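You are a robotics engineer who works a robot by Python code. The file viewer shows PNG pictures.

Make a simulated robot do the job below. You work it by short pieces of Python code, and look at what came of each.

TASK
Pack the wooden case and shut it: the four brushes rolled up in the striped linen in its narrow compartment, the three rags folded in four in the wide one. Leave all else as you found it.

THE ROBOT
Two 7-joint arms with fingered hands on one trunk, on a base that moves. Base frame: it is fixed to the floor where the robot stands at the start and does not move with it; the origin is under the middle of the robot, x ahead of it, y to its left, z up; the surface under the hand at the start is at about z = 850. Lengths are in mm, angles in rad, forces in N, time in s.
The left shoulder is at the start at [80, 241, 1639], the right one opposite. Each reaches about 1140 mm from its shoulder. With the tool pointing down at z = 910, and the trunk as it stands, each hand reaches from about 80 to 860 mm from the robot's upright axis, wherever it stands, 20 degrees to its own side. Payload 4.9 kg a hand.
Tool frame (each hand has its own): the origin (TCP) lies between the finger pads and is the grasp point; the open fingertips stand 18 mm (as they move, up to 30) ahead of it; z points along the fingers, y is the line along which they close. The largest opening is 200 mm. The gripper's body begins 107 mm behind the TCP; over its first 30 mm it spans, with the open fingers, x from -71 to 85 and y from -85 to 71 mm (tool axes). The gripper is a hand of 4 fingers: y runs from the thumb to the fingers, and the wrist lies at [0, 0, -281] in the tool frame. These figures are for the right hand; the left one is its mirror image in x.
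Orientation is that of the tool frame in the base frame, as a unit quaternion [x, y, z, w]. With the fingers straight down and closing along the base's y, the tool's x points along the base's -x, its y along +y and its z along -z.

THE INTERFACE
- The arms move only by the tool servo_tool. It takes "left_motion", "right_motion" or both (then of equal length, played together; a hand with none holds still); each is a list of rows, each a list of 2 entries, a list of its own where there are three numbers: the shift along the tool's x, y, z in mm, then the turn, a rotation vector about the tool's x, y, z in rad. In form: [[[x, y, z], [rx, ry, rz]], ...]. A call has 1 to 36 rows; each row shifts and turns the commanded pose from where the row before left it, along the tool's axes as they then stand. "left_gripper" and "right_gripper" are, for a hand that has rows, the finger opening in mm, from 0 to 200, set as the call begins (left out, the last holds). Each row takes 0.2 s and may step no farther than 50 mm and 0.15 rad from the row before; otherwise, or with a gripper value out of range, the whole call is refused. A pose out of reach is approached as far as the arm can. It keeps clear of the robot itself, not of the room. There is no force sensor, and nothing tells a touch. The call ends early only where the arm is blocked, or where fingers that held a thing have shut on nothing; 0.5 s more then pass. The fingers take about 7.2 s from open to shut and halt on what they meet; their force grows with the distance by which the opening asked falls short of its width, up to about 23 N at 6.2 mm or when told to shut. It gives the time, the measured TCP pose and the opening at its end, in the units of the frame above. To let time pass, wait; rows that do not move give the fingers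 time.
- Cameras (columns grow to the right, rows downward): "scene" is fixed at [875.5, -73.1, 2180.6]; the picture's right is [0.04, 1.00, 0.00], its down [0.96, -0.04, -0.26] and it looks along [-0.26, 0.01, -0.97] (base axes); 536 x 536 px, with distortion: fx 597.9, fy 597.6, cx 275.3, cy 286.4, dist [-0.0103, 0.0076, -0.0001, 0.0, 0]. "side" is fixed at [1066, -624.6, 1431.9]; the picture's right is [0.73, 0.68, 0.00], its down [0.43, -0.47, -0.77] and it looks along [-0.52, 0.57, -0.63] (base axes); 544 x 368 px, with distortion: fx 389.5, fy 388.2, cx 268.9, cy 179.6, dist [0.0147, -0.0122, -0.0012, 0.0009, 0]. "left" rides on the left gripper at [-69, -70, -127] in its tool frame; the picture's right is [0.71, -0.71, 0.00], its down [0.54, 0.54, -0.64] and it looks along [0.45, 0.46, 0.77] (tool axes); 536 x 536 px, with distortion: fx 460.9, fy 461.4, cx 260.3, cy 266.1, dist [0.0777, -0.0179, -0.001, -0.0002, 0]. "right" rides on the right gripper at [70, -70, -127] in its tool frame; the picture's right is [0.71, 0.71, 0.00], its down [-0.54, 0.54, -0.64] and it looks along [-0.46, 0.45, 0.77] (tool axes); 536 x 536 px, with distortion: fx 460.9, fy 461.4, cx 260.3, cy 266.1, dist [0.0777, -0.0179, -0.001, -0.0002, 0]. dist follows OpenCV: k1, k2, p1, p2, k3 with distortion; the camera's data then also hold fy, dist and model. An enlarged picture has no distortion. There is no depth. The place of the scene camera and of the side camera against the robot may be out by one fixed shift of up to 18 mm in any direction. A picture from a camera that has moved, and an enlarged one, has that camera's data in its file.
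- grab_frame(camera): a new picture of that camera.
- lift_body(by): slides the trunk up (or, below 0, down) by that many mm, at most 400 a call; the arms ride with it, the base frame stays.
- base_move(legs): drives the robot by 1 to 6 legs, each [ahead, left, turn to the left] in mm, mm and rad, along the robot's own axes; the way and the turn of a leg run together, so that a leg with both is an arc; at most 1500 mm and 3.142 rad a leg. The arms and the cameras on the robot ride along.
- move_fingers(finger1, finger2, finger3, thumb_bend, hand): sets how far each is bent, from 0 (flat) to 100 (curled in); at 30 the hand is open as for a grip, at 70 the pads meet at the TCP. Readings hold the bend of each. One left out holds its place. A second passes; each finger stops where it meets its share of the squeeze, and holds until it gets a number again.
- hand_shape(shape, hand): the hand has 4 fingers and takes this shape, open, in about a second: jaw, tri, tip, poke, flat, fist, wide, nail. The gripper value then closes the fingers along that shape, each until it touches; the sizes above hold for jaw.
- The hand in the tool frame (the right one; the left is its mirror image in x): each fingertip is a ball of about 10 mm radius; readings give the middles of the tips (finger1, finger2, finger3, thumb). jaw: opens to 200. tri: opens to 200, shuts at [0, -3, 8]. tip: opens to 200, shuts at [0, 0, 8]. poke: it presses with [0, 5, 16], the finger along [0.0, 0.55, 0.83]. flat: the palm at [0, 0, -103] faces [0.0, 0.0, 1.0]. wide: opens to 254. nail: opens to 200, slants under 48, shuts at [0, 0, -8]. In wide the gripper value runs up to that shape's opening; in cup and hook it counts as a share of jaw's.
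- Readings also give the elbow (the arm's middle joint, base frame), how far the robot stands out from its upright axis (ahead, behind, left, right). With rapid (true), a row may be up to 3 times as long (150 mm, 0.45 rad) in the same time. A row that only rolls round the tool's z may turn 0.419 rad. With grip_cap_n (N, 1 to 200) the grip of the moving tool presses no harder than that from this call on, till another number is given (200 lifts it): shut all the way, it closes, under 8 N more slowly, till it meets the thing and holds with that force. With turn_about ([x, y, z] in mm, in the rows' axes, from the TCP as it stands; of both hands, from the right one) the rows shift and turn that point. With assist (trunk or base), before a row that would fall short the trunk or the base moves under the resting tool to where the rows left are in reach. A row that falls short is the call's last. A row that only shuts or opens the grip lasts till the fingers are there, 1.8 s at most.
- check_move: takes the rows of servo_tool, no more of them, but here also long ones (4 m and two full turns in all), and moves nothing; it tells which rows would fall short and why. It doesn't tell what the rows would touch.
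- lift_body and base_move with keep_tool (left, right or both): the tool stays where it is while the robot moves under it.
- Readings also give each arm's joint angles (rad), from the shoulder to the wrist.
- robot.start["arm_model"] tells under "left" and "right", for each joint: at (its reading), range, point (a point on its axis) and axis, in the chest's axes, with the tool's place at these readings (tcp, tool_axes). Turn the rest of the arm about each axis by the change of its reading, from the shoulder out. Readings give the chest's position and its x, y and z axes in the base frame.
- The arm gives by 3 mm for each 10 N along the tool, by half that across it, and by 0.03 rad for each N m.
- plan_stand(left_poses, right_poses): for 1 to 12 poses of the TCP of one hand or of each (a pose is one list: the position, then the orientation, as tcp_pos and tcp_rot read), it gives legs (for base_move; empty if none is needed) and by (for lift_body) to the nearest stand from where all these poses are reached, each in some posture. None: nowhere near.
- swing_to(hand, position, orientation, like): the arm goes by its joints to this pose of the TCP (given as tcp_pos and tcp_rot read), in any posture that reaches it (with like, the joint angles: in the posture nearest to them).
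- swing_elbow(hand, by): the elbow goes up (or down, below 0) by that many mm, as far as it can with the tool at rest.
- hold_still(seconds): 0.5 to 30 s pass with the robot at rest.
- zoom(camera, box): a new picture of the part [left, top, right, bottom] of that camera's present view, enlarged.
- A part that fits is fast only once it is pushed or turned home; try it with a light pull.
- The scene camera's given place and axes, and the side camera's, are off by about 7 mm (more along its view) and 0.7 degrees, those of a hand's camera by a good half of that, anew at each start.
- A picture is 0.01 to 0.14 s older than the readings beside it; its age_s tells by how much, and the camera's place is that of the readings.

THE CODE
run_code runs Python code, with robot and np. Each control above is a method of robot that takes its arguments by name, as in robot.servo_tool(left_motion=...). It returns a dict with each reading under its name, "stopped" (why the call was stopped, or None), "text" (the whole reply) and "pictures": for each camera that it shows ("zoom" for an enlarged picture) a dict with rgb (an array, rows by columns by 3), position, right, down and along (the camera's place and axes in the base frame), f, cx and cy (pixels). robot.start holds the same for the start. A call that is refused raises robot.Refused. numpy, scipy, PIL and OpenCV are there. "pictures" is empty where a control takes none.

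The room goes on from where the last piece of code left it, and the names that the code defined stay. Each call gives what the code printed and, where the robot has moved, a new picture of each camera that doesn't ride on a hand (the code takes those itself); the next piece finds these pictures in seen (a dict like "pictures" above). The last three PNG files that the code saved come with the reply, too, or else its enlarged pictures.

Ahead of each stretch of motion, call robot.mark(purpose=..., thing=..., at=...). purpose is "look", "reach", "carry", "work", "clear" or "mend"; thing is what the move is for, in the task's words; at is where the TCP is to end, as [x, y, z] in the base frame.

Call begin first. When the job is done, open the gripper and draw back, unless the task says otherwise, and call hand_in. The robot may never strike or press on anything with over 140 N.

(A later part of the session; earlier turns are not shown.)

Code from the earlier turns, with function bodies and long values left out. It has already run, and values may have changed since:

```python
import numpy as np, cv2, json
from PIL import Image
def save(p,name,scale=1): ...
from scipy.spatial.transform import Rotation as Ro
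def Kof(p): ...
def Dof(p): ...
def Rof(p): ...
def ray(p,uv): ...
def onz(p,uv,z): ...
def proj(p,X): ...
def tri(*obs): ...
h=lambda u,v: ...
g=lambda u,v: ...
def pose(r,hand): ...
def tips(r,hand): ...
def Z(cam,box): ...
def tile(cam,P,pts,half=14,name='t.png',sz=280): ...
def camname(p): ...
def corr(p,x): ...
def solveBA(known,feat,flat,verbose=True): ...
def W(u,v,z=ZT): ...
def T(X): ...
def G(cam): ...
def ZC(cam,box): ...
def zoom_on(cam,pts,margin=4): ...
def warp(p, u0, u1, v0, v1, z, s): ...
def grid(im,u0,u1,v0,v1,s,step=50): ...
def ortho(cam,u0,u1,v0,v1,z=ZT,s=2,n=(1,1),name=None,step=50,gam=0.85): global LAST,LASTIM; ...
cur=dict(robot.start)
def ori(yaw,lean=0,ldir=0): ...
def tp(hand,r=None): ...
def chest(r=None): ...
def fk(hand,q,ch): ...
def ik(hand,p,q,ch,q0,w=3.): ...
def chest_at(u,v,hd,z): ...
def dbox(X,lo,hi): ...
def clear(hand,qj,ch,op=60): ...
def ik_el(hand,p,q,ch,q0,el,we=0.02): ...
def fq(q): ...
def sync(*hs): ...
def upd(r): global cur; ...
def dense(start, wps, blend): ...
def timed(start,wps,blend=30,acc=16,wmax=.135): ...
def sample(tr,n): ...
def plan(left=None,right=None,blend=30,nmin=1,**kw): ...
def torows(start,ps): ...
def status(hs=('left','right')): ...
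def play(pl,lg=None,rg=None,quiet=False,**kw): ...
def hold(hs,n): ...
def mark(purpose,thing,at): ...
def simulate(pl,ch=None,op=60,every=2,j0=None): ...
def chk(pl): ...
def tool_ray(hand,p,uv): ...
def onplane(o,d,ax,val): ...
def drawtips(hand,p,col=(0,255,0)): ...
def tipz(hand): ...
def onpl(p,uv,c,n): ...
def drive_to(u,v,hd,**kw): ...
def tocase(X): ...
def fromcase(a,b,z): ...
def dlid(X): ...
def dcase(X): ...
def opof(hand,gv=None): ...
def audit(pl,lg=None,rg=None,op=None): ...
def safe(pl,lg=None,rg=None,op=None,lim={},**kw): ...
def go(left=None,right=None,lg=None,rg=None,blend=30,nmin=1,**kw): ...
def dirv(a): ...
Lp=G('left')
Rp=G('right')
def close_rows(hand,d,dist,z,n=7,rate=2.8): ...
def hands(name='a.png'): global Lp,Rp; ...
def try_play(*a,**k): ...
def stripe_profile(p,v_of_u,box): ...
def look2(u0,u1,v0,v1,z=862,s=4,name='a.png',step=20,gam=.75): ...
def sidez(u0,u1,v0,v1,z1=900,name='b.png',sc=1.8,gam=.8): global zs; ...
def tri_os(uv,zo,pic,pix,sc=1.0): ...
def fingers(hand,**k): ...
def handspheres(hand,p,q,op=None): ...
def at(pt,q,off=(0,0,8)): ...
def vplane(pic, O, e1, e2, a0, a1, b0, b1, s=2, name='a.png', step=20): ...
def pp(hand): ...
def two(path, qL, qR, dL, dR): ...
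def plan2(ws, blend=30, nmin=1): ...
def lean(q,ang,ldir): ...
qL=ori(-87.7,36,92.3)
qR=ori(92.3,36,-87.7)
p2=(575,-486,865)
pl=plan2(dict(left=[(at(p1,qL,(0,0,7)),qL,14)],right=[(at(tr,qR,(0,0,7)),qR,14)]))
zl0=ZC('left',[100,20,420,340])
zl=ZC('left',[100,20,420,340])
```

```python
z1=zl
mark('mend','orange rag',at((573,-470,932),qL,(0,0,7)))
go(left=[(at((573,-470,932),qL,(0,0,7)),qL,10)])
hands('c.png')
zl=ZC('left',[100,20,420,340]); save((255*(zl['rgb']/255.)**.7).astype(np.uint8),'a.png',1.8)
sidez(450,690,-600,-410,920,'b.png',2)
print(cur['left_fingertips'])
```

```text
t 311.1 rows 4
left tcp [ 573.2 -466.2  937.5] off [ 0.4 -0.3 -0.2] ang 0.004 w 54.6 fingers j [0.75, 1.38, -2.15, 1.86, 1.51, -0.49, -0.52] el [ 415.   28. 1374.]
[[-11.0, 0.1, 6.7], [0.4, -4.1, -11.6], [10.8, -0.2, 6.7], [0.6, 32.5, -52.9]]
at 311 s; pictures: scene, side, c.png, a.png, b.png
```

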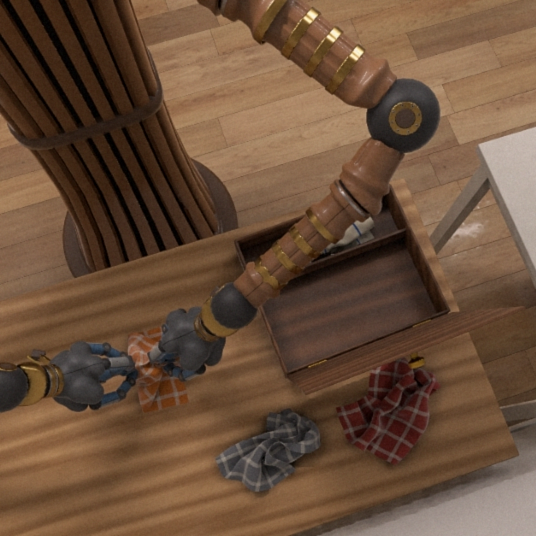

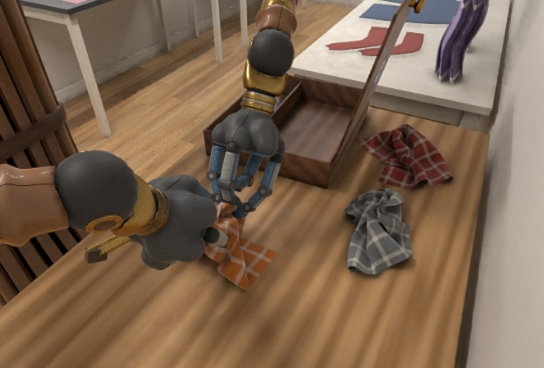

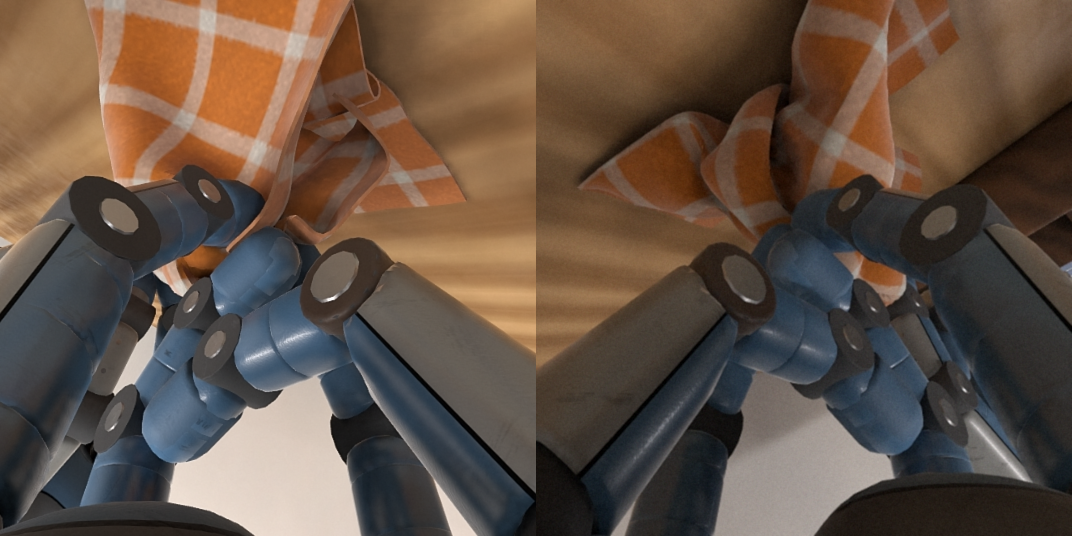

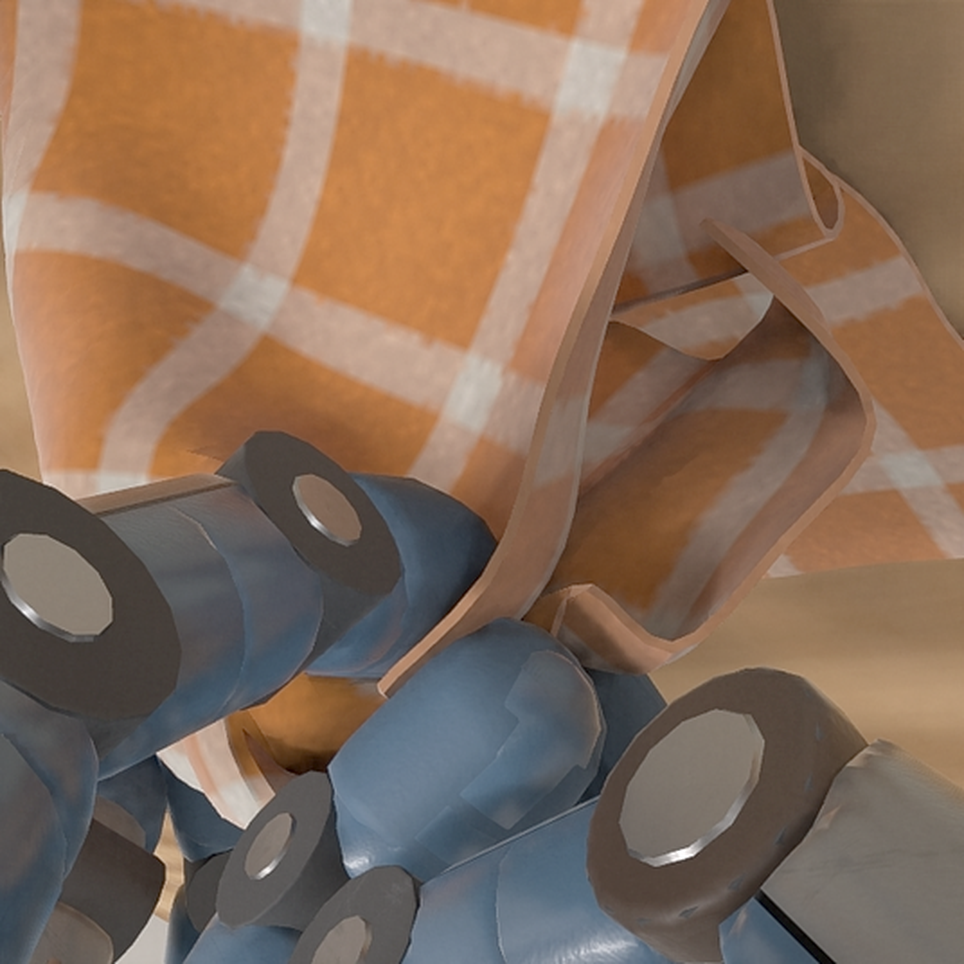

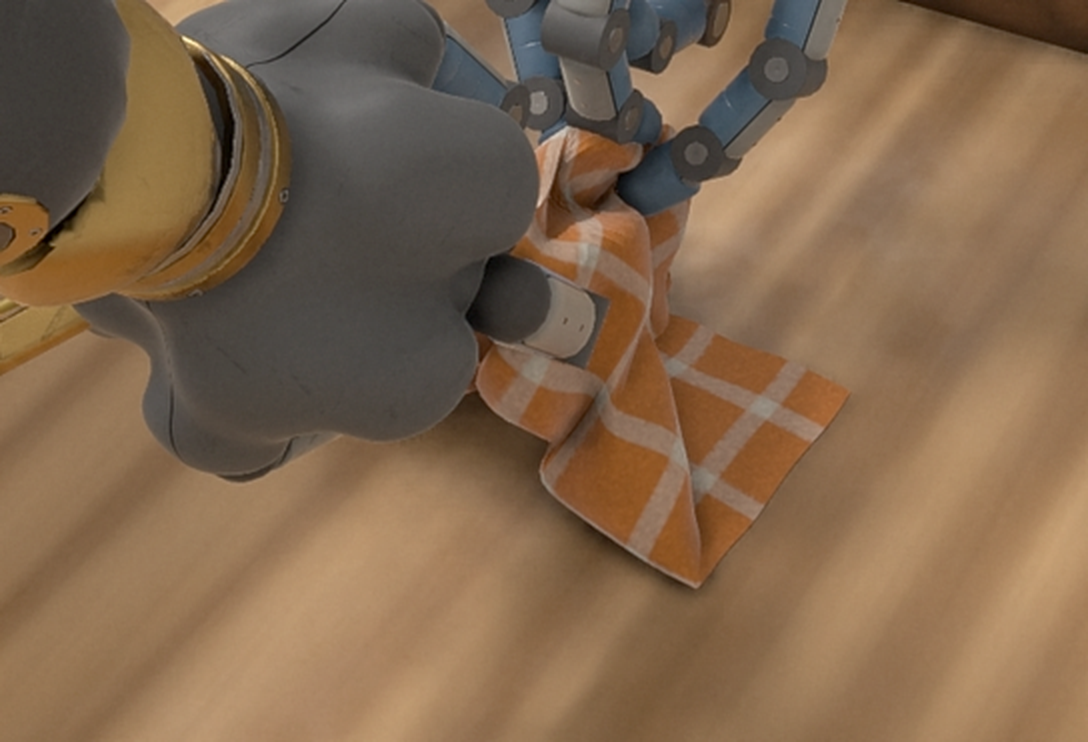

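```python
qL1=ori(-105,12,92);qR1=ori(50,12,-88)
mark('mend','orange rag',(573,-600,897))
fingers('right',finger1=60,finger3=60)
pl=plan2(dict(left=[(at((573,-480,940),qL,(0,0,7)),qL,25),(at((572,-550,935),ori(-98,22,92),(0,0,7)),ori(-98,22,92),25),(at((570,-605,892),qL1,(0,0,7)),qL1,22)],
 right=[(at((562,-580,975),qR,(0,0,7)),qR,25),(at((530,-690,1000),ori(72,22,-88),(0,0,7)),ori(72,22,-88),35),(at((480,-765,1000),qR1,(0,0,7)),qR1,35)]))
print(audit(pl))
safe(pl)
look2(420,720,-700,-380,z=856,s=3,name='b.png')
sidez(450,690,-660,-410,920,'c.png',2)
hands('a.png')
```

```text
right 312.8 [[26.7, -0.2, 7.2], [0.8, -2.7, -9.0], [-28.8, 0.2, 6.7], [-0.4, 33.1, -53.3]] [64.0, 78.0, 63.0, 100.0] None
{'left': {'lid': 126, 'case': 100, 'table': 31, 'wall': 367, 'ik': 0, 'j': [0.17, 1.43, -2.13, 1.61, 1.38, -0.81, -0.3]}, 'right': {'lid': 306, 'case': 288, 'table': 86, 'wall': 361, 'ik': 0, 'j': [1.29, 1.42, -2.0, 2.2, 1.32, -1.15, 0.08]}, 'hands': 23}
t 317.0 rows 13
left tcp [ 570.3 -605.1  898.3] off [ 0.3 -1.6 -0.5] ang 0.004 w 54.0 fingers j [0.17, 1.44, -2.14, 1.63, 1.37, -0.8, -0.28] el [ 514. -200. 1401.]
right tcp [ 480.1 -767.3 1005.1] off [ 0.1 -0.8 -1.7] ang 0.005 w 62.4 fingers j [1.29, 1.44, -2.01, 2.22, 1.31, -1.14, 0.1] el [  234. -1139.  1402.]
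at 317 s; pictures: scene, side, b.png, c.png, a.png
```

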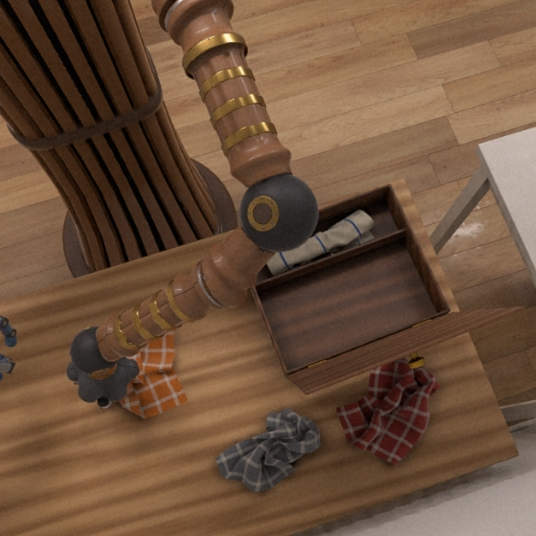

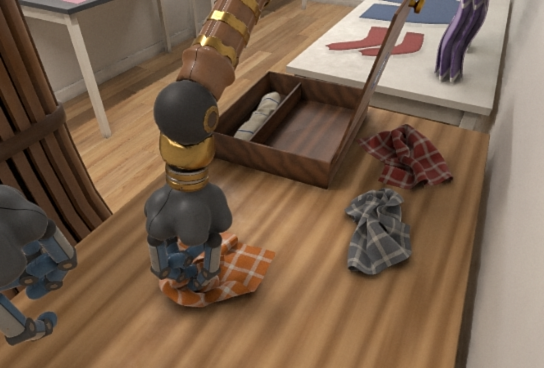

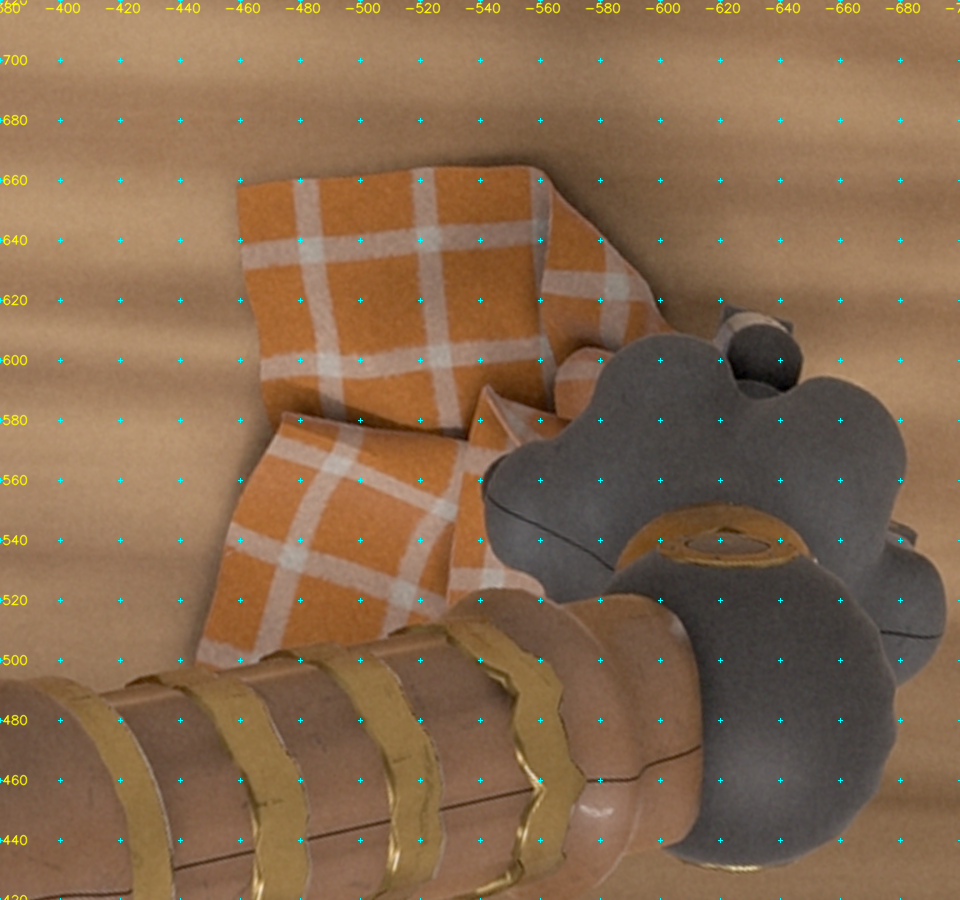

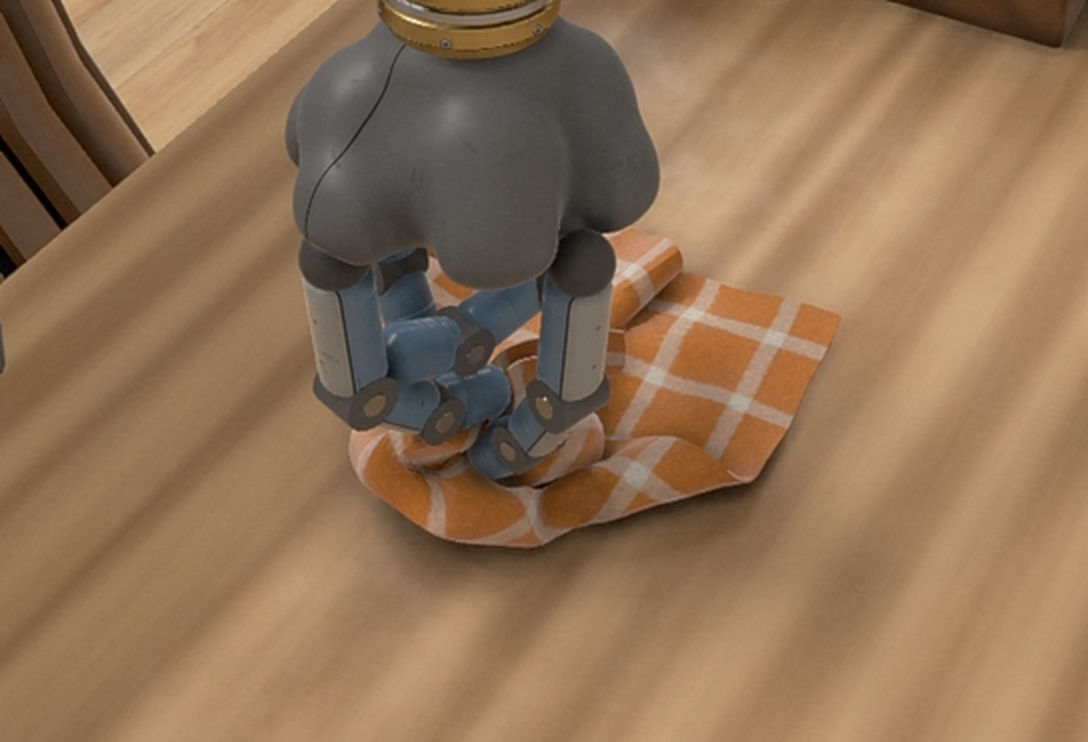

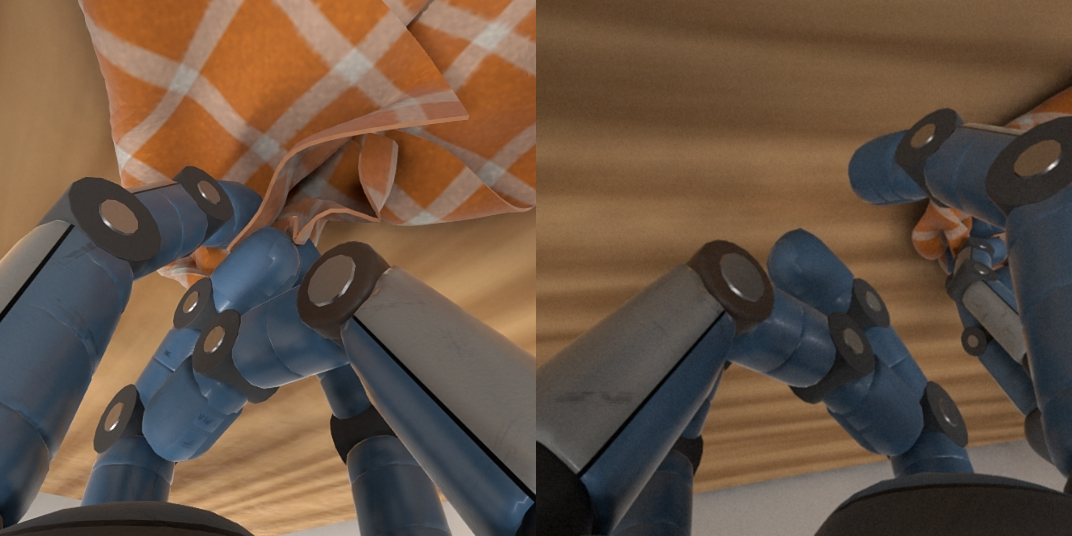

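```python
print(robot.start['arm_model']['left']['range'],robot.start['arm_model']['right']['range'])
qC=ori(-176.5);qD=ori(-18.6)
pC=np.array([647.5,-500,895]);pD=np.array([484.5,-483.5,895])
mark('mend','orange rag',pC)
fingers('left',finger1=62,finger3=62)
pl=plan2(dict(left=[(at((578,-598,935),ori(-112,9,92)),ori(-112,9,92),20),(at((640,-520,935),ori(-160)),ori(-160),35),(at(pC,qC),qC,15)],
 right=[(at((475,-740,995),ori(42,10,-88)),ori(42,10,-88),20),(at((465,-560,950),ori(0)),ori(0),40),(at(pD,qD),qD,15)]))
print(audit(pl))
safe(pl)
hands('c.png')
a=ortho(Lp,580,700,-580,-420,z=853,s=4,step=20,gam=.7);b=ortho(Rp,430,550,-580,-420,z=853,s=4,step=20,gam=.7)
Image.fromarray(np.vstack([a,b])).save('a.png')
print(tipz('left'),tipz('right'))
```

```text
[[-1.8675, 1.8675], [-1.15192, 2.16421], [-2.56563, 2.56563], [0.03491, 2.56563], [-2.86234, 2.86234], [-2.00713, 2.00713], [-3.00197, 3.00197]] [[-1.8675, 1.8675], [-1.15192, 2.16421], [-2.56563, 2.56563], [0.03491, 2.56563], [-2.86234, 2.86234], [-2.00713, 2.00713], [-3.00197, 3.00197]]
left 318.3 [[-28.5, -0.4, 8.4], [0.1, -3.0, -11.4], [28.7, -1.0, 8.2], [0.6, 32.5, -52.9]] [62.0, 79.0, 62.0, 100.0] None
{'left': {'lid': 162, 'case': 177, 'table': 35, 'wall': 277, 'ik': 0, 'j': [0.2, 1.5, -2.18, 1.47, 1.55, -0.96, -1.79]}, 'right': {'lid': 232, 'case': 155, 'table': 35, 'wall': 454, 'ik': 0, 'j': [0.59, 0.94, -1.83, 1.93, 0.89, -1.58, 1.75]}, 'hands': 20}
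t 323.0 rows 16
left tcp [ 647.4 -500.5  902.9] off [-0.1 -0.5 -0.1] ang 0.003 w 60.1 fingers j [0.2, 1.5, -2.18, 1.49, 1.54, -0.95, -1.76] el [ 516. -185. 1427.]
right tcp [ 485.6 -484.3  900.5] off [ 1.1 -0.8 -2.5] ang 0.006 w 62.6 fingers j [0.59, 0.93, -1.84, 1.93, 0.89, -1.58, 1.76] el [ 392. -887. 1206.]
[[ 645.2 -471.1  894.9]
 [ 650.4 -500.4  914.3]
 [ 650.1 -529.1  894.7]
 [ 614.9 -503.   955.8]] [[ 496.9 -452.   892.6]
 [ 483.5 -483.3  911.2]
 [ 474.8 -517.2  892.5]
 [ 517.1 -495.   953.7]]
at 323 s; pictures: scene, side, c.png, a.png
```

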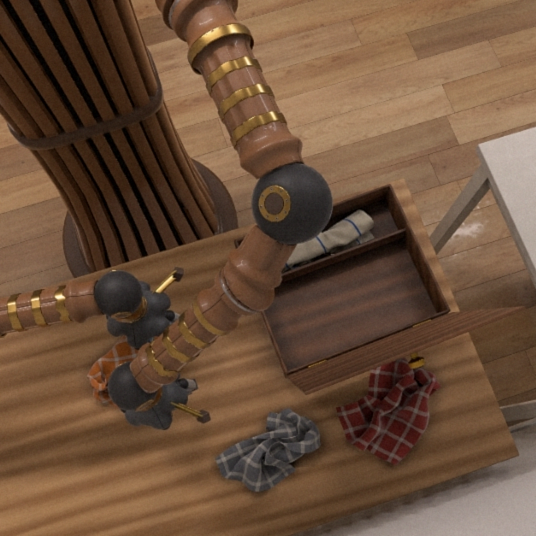

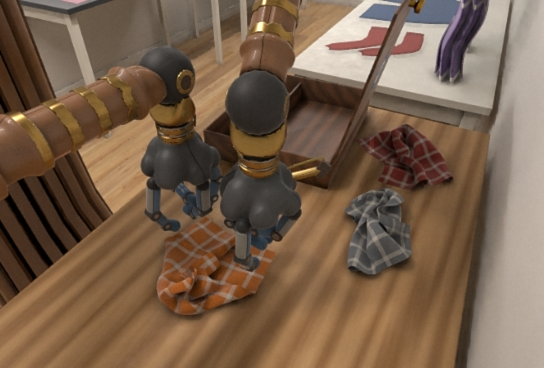

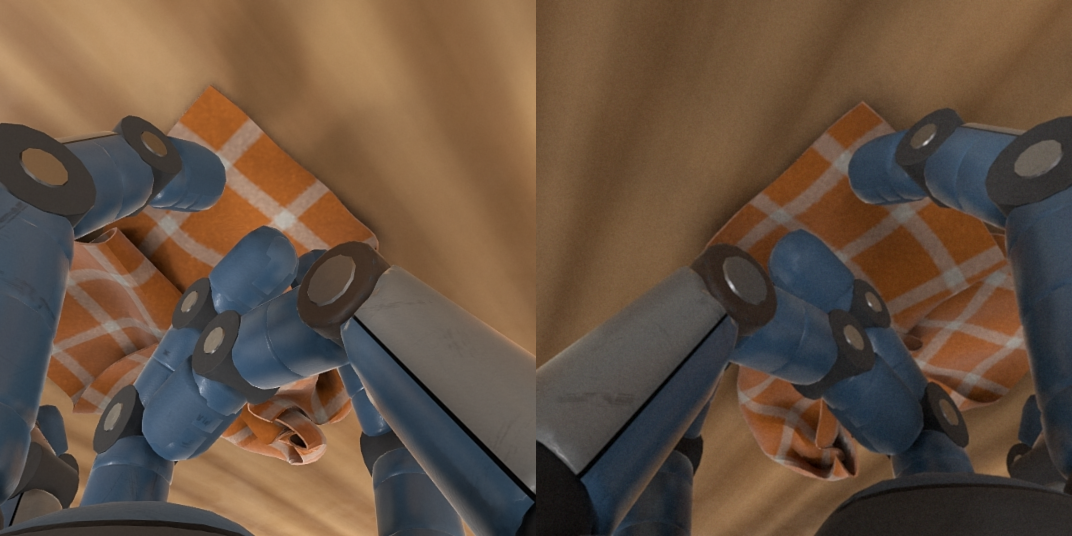

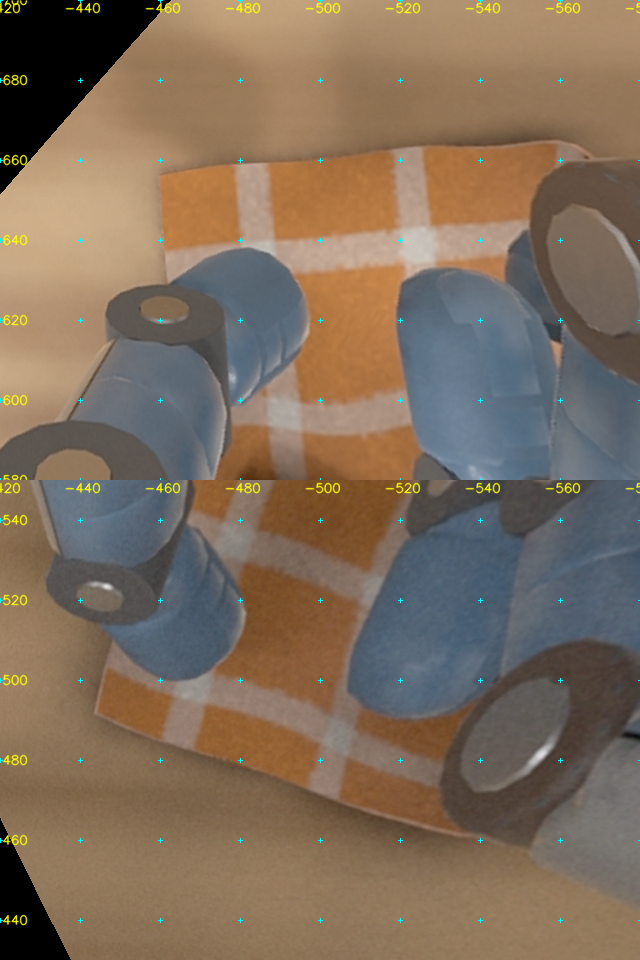

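```python
fingers('right',finger1=63,finger3=63)
qC=ori(-175.5);qD=ori(-19.3)
pC=np.array([646.5,-502.5,860.3]);pD=np.array([490.5,-486.5,862])
mark('reach','orange rag',pC)
safe(plan2(dict(left=[(at(pC,qC),qC,10)],right=[(at(pD,qD),qD,10)])))
print(tipz('left'),tipz('right'))
fingers('left',finger1=74,finger3=74);fingers('right',finger1=74,finger3=74)
play(hold(['left','right'],2));print(cur['left_fingertips'],cur['right_fingertips'])
hands('c.png')
```

```text
right 324.3 [[28.5, -0.3, 7.8], [-0.1, -2.9, -10.4], [-27.5, -0.3, 8.3], [-0.4, 33.1, -53.3]] [63.0, 79.0, 63.0, 100.0] None
t 325.5 rows 4
left tcp [ 646.7 -503.6  870.4] off [ 0.2 -1.1  2.1] ang 0.002 w 59.8 fingers j [0.18, 1.45, -2.21, 1.42, 1.53, -0.92, -1.76] el [ 514. -197. 1403.]
right tcp [ 491.1 -487.7  869.8] off [ 0.6 -1.2 -0.2] ang 0.002 w 59.2 fingers j [0.6, 0.91, -1.87, 1.87, 0.85, -1.53, 1.73] el [ 384. -887. 1197.]
[[ 643.  -475.   863.1]
 [ 649.8 -503.4  881.8]
 [ 650.  -532.1  862.2]
 [ 614.5 -506.7  923.4]] [[ 500.1 -462.1  861.2]
 [ 488.3 -486.8  880.2]
 [ 482.5 -512.2  861.7]
 [ 522.1 -499.   923.1]]
left 326.8 [[-12.2, -0.4, 6.4], [0.1, -3.0, -11.4], [11.3, -0.1, 6.0], [0.6, 32.5, -52.9]] [70.0, 79.0, 70.0, 100.0] None
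right 328.1 [[10.7, -0.4, 6.0], [-0.1, -3.0, -12.0], [-10.0, 0.2, 6.2], [-0.4, 33.1, -53.3]] [71.0, 79.0, 70.0, 100.0] None
t 329.1 rows 2
left tcp [ 647.1 -503.9  869.5] off [ 0.6 -1.4  1.2] ang 0.003 w 54.0 fingers j [0.18, 1.45, -2.21, 1.43, 1.53, -0.92, -1.76] el [ 514. -197. 1403.]
right tcp [ 491.8 -487.9  868.8] off [ 1.3 -1.4 -1.2] ang 0.002 w 53.3 fingers j [0.6, 0.91, -1.87, 1.87, 0.85, -1.52, 1.73] el [ 384. -887. 1197.]
[[-9.5, -0.7, 6.5], [0.1, -3.0, -11.4], [10.5, 0.5, 7.4], [0.6, 32.5, -52.9]] [[10.7, -0.4, 6.0], [-0.1, -3.0, -12.0], [-10.0, 0.2, 6.2], [-0.4, 33.1, -53.3]]
at 329 s; pictures: scene, side, c.png
```

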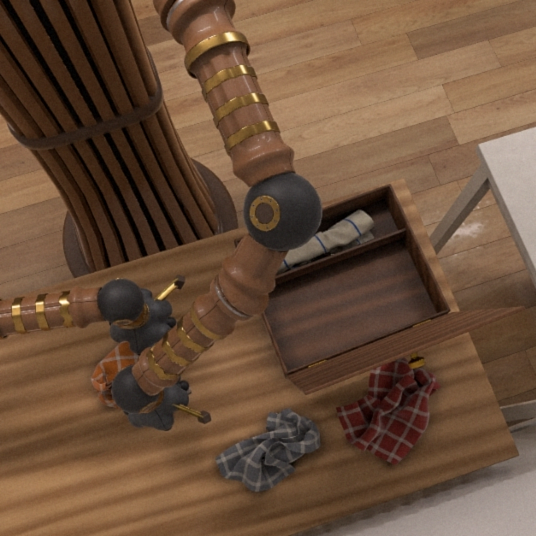

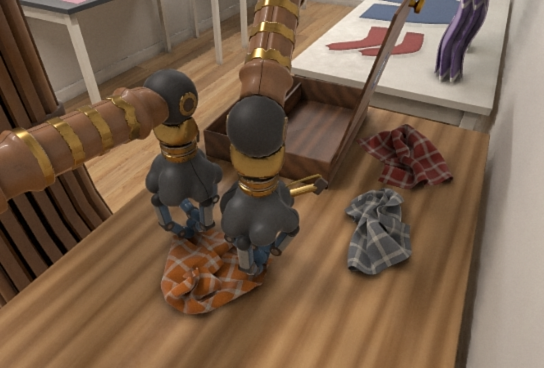

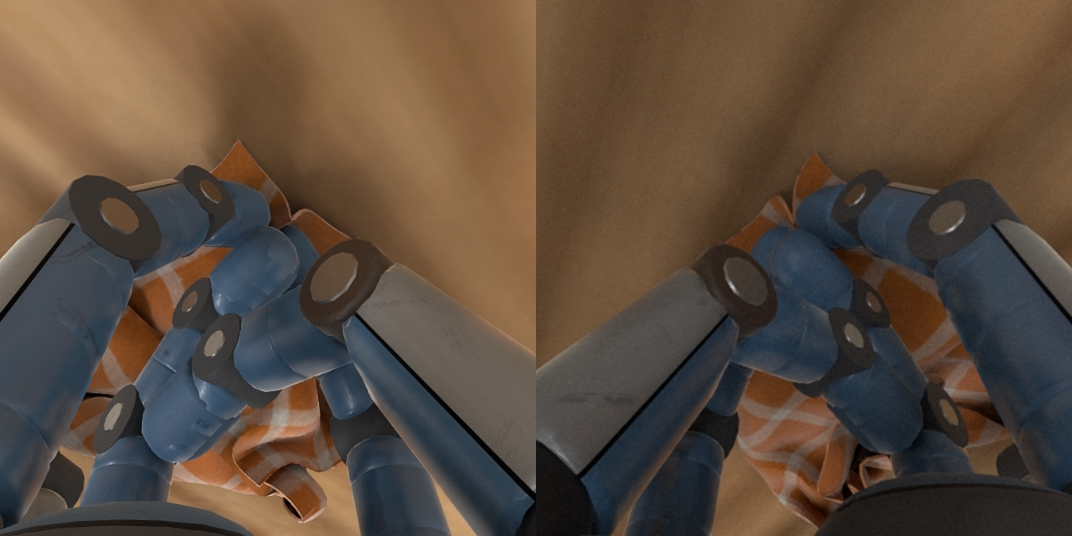

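```python
qC=ori(-180);qD=ori(0)
mark('work','orange rag',(686,-420,1120))
pl=plan2(dict(left=[(at((660,-495,915),ori(-177),(0,0,7)),ori(-177),18),(at((684,-450,1030),qC,(0,0,7)),qC,30),(at((686,-420,1112),qC,(0,0,7)),qC,30)],
 right=[(at((472,-487,915),ori(-12),(0,0,7)),ori(-12),18),(at((445,-450,1030),qD,(0,0,7)),qD,30),(at((443,-420,1113),qD,(0,0,7)),qD,30)]))
print(audit(pl));safe(pl)
print(cur['left_fingertips'],cur['right_fingertips'])
hands('c.png');sidez(420,710,-470,-370,1130,'a.png',1.6)
```

```text
{'left': {'lid': 90, 'case': 183, 'table': 13, 'wall': 234, 'ik': 0, 'j': [0.42, 1.8, -1.99, 1.66, 1.78, -1.14, -2.01]}, 'right': {'lid': 244, 'case': 150, 'table': 15, 'wall': 452, 'ik': 0, 'j': [0.34, 1.16, -1.51, 2.15, 1.25, -1.84, 1.75]}, 'hands': 20}
t 332.7 rows 12
left tcp [ 685.5 -420.1 1118.8] off [-0.5 -0.1 -0.2] ang 0.003 w 54.0 fingers j [0.43, 1.81, -2.0, 1.69, 1.78, -1.13, -1.99] el [ 487.  -93. 1572.]
right tcp [ 443.7 -420.  1116.9] off [ 0.7  0.  -3.1] ang 0.007 w 52.9 fingers j [0.34, 1.27, -1.59, 2.16, 1.31, -1.72, 1.81] el [ 493. -828. 1349.]
[[-9.5, -0.7, 6.5], [0.1, -3.0, -11.4], [10.4, -0.1, 6.6], [0.6, 32.5, -52.9]] [[10.4, 0.9, 7.2], [-0.1, -3.0, -12.0], [-10.0, 0.2, 6.2], [-0.4, 33.1, -53.3]]
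at 334 s; pictures: scene, side, c.png, a.png
```

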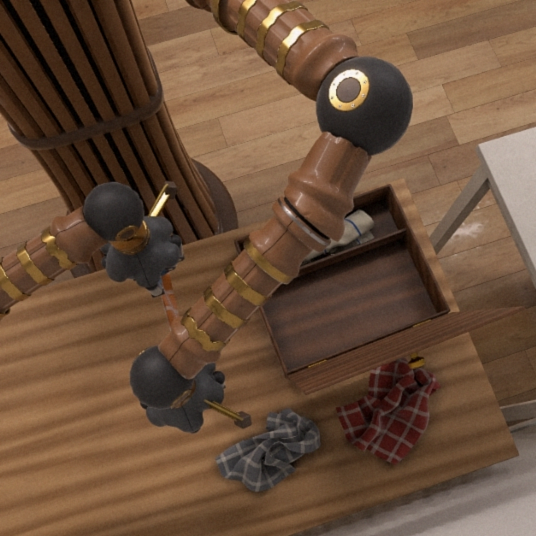

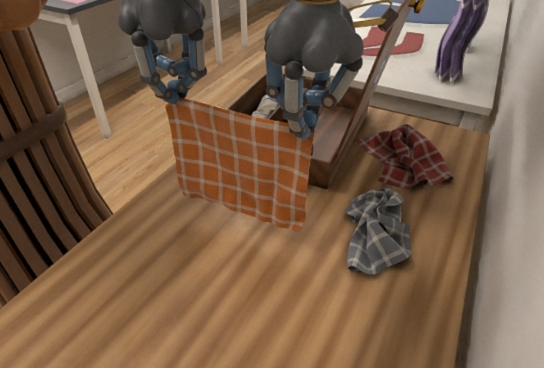

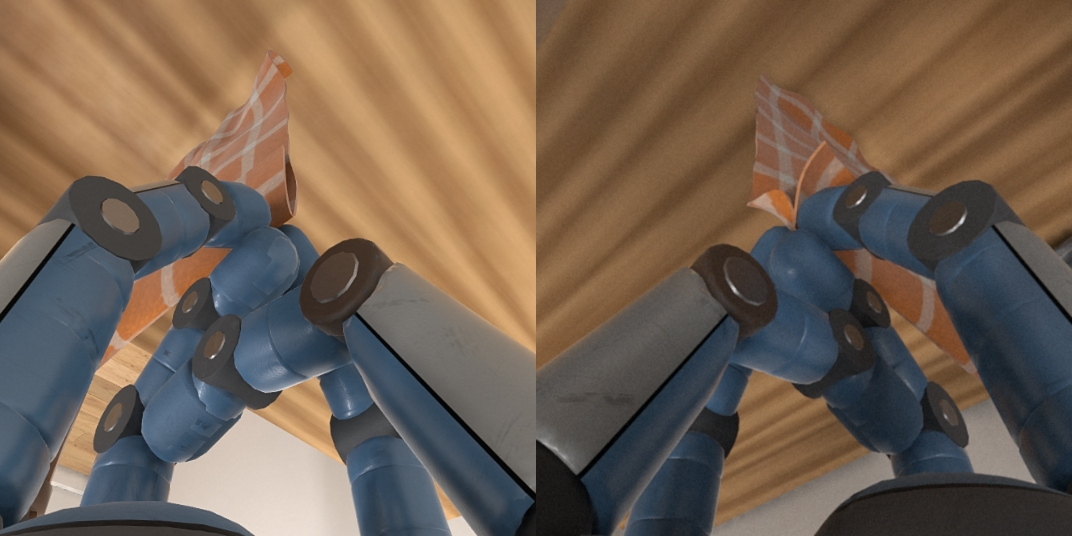

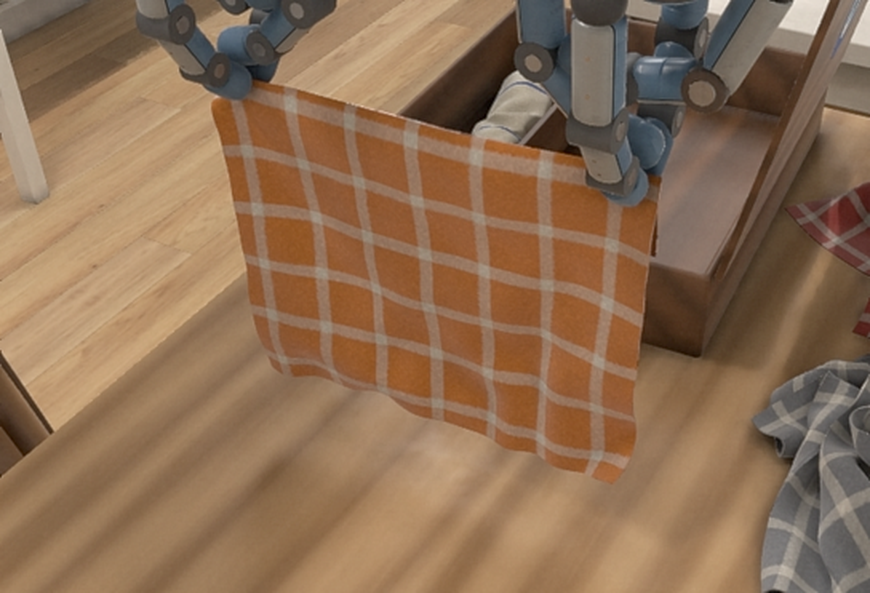

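```python
dL=np.array([121.5,0,0]);dR=np.array([-122,0,2.])
mark('work','orange rag',(686,-650,930))
pl=plan2(two([((564.5,-445,1078),25),((564.5,-560,1000),28),((564.5,-650,922),24)],qC,qD,dL,dR))
print(audit(pl));safe(pl)
hands('c.png');look2(400,730,-700,-400,z=853,s=3,name='a.png');sidez(420,710,-660,-440,930,'b.png',1.6)
```

```text
{'left': {'lid': 98, 'case': 235, 'table': 62, 'wall': 234, 'ik': 0, 'j': [-0.12, 1.44, -2.08, 1.06, 1.71, -1.07, -1.96]}, 'right': {'lid': 280, 'case': 229, 'table': 64, 'wall': 469, 'ik': 0, 'j': [0.96, 1.23, -2.11, 2.21, 0.97, -1.39, 1.41]}, 'hands': 99}
t 338.4 rows 13
left tcp [ 686.  -651.3  928.5] off [ 0.  -1.3 -0.5] ang 0.004 w 53.1 fingers j [-0.11, 1.46, -2.08, 1.1, 1.7, -1.06, -1.94] el [ 510. -325. 1408.]
right tcp [ 443.3 -651.   929.4] off [ 0.8 -1.  -1.6] ang 0.007 w 53.1 fingers j [0.96, 1.21, -2.1, 2.22, 0.96, -1.41, 1.42] el [  341. -1042.  1303.]
at 338 s; pictures: scene, side, c.png, a.png, b.png
```

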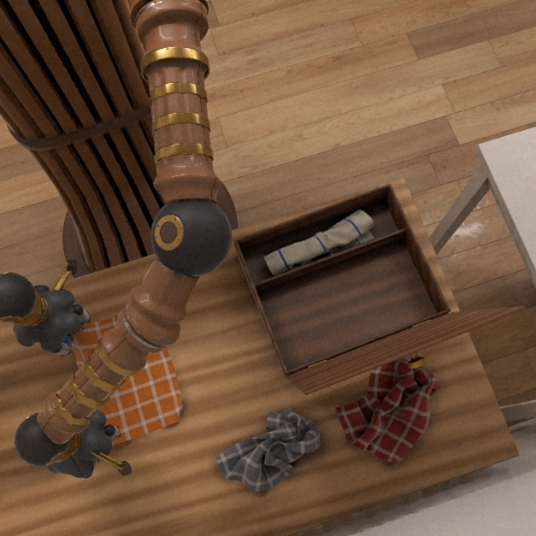

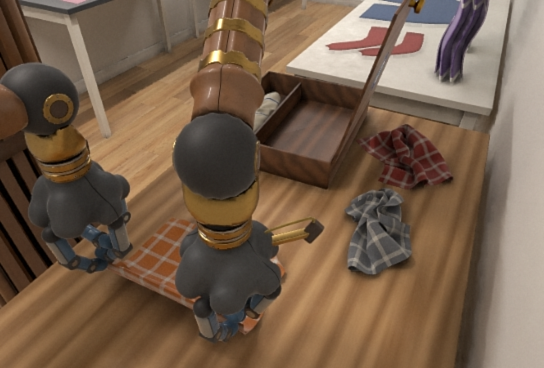

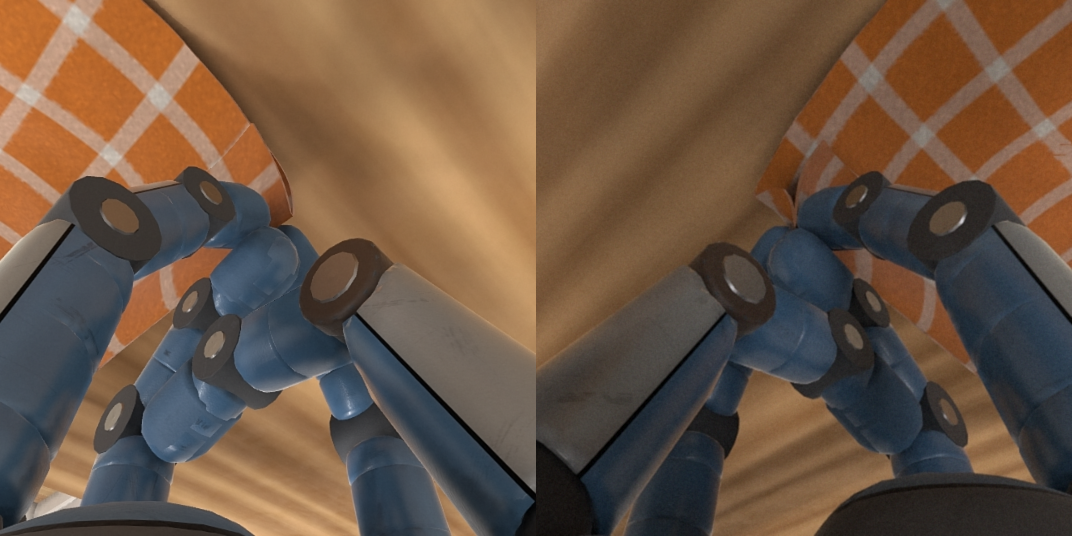

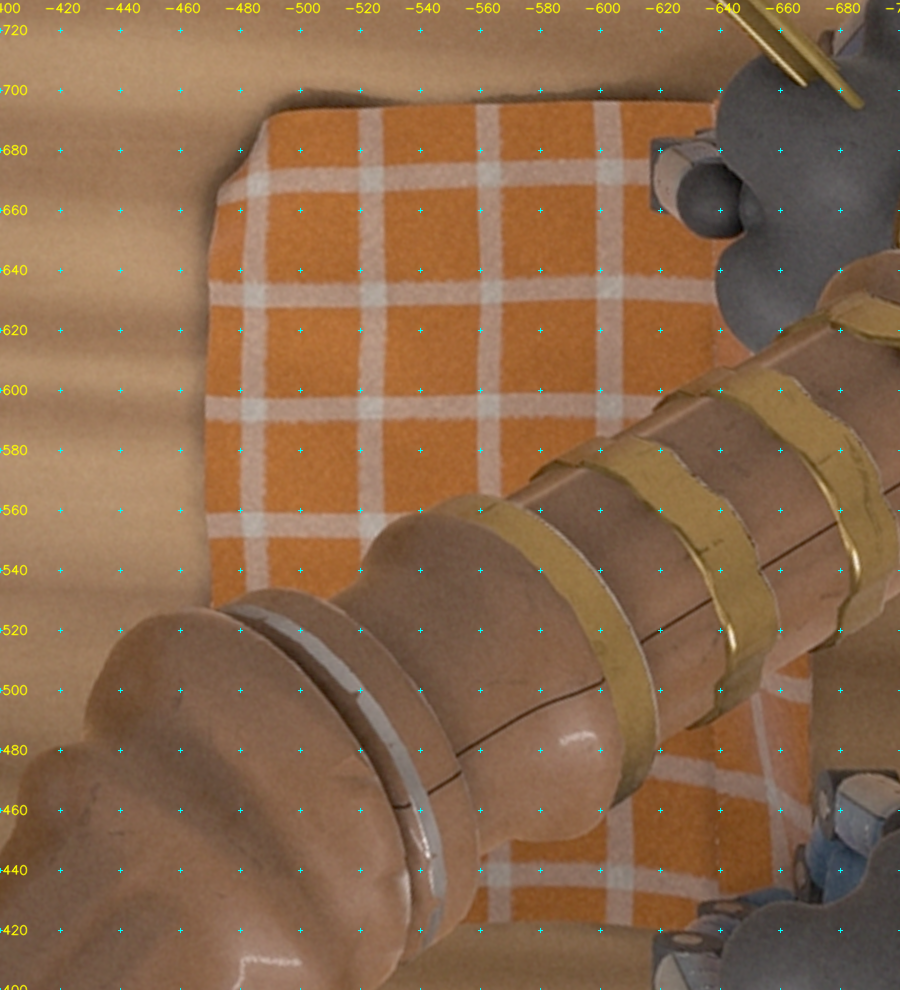

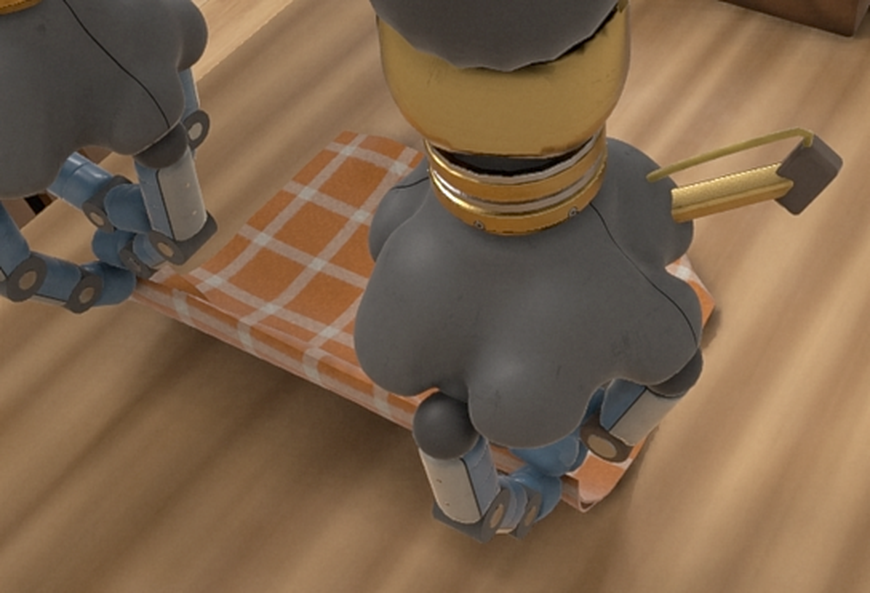

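```python
def ln(q,a,d=-90): return lean(q,a,d)
uc=561
path=[((563,-615,929),18),((uc,-575,914),18),((uc,-549,888),14),((uc,-546,870),7)]
LA=[8,20,25,22]
mark('work','orange rag',(uc+121.5,-546,876))
pl=plan2(two(path,[ln(qC,a) for a in LA],[ln(qD,a) for a in LA],dL,dR),blend=15)
print(audit(pl));safe(pl)
hands('c.png');sidez(420,710,-640,-440,900,'b.png',1.6)
a=ortho(Lp,600,720,-640,-440,z=855,s=4,step=20,gam=.7);b=ortho(Rp,400,520,-640,-440,z=855,s=4,step=20,gam=.7)
Image.fromarray(np.vstack([a,b])).save('a.png')
print(tipz('left'),tipz('right'))
```

```text
{'left': {'lid': 242, 'case': 256, 'table': 6, 'wall': 234, 'ik': 0, 'j': [-0.22, 1.39, -2.23, 0.91, 1.68, -1.29, -1.96]}, 'right': {'lid': 347, 'case': 245, 'table': 9, 'wall': 496, 'ik': 0, 'j': [1.06, 1.03, -2.15, 2.1, 0.94, -1.06, 1.23]}, 'hands': 100}
t 341.8 rows 11
left tcp [ 683.7 -549.   876.6] off [ 1.2 -0.4  0.1] ang 0.007 w 54.0 fingers j [-0.19, 1.37, -2.17, 0.94, 1.6, -1.32, -1.94] el [ 493. -359. 1366.]
right tcp [ 440.  -549.8  877.1] off [ 1.  -1.2 -1.4] ang 0.007 w 53.1 fingers j [1.06, 1.03, -2.16, 2.1, 0.92, -1.06, 1.24] el [  288. -1030.  1228.]
[[ 684.1 -537.6  874.3]
 [ 687.3 -553.2  886.6]
 [ 682.3 -555.5  866.1]
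 [ 651.  -569.5  925.3]] [[ 441.  -537.5  874.3]
 [ 437.4 -553.   887.5]
 [ 440.2 -556.7  867.6]
 [ 473.2 -569.5  926.5]]
at 342 s; pictures: scene, side, c.png, b.png, a.png
```

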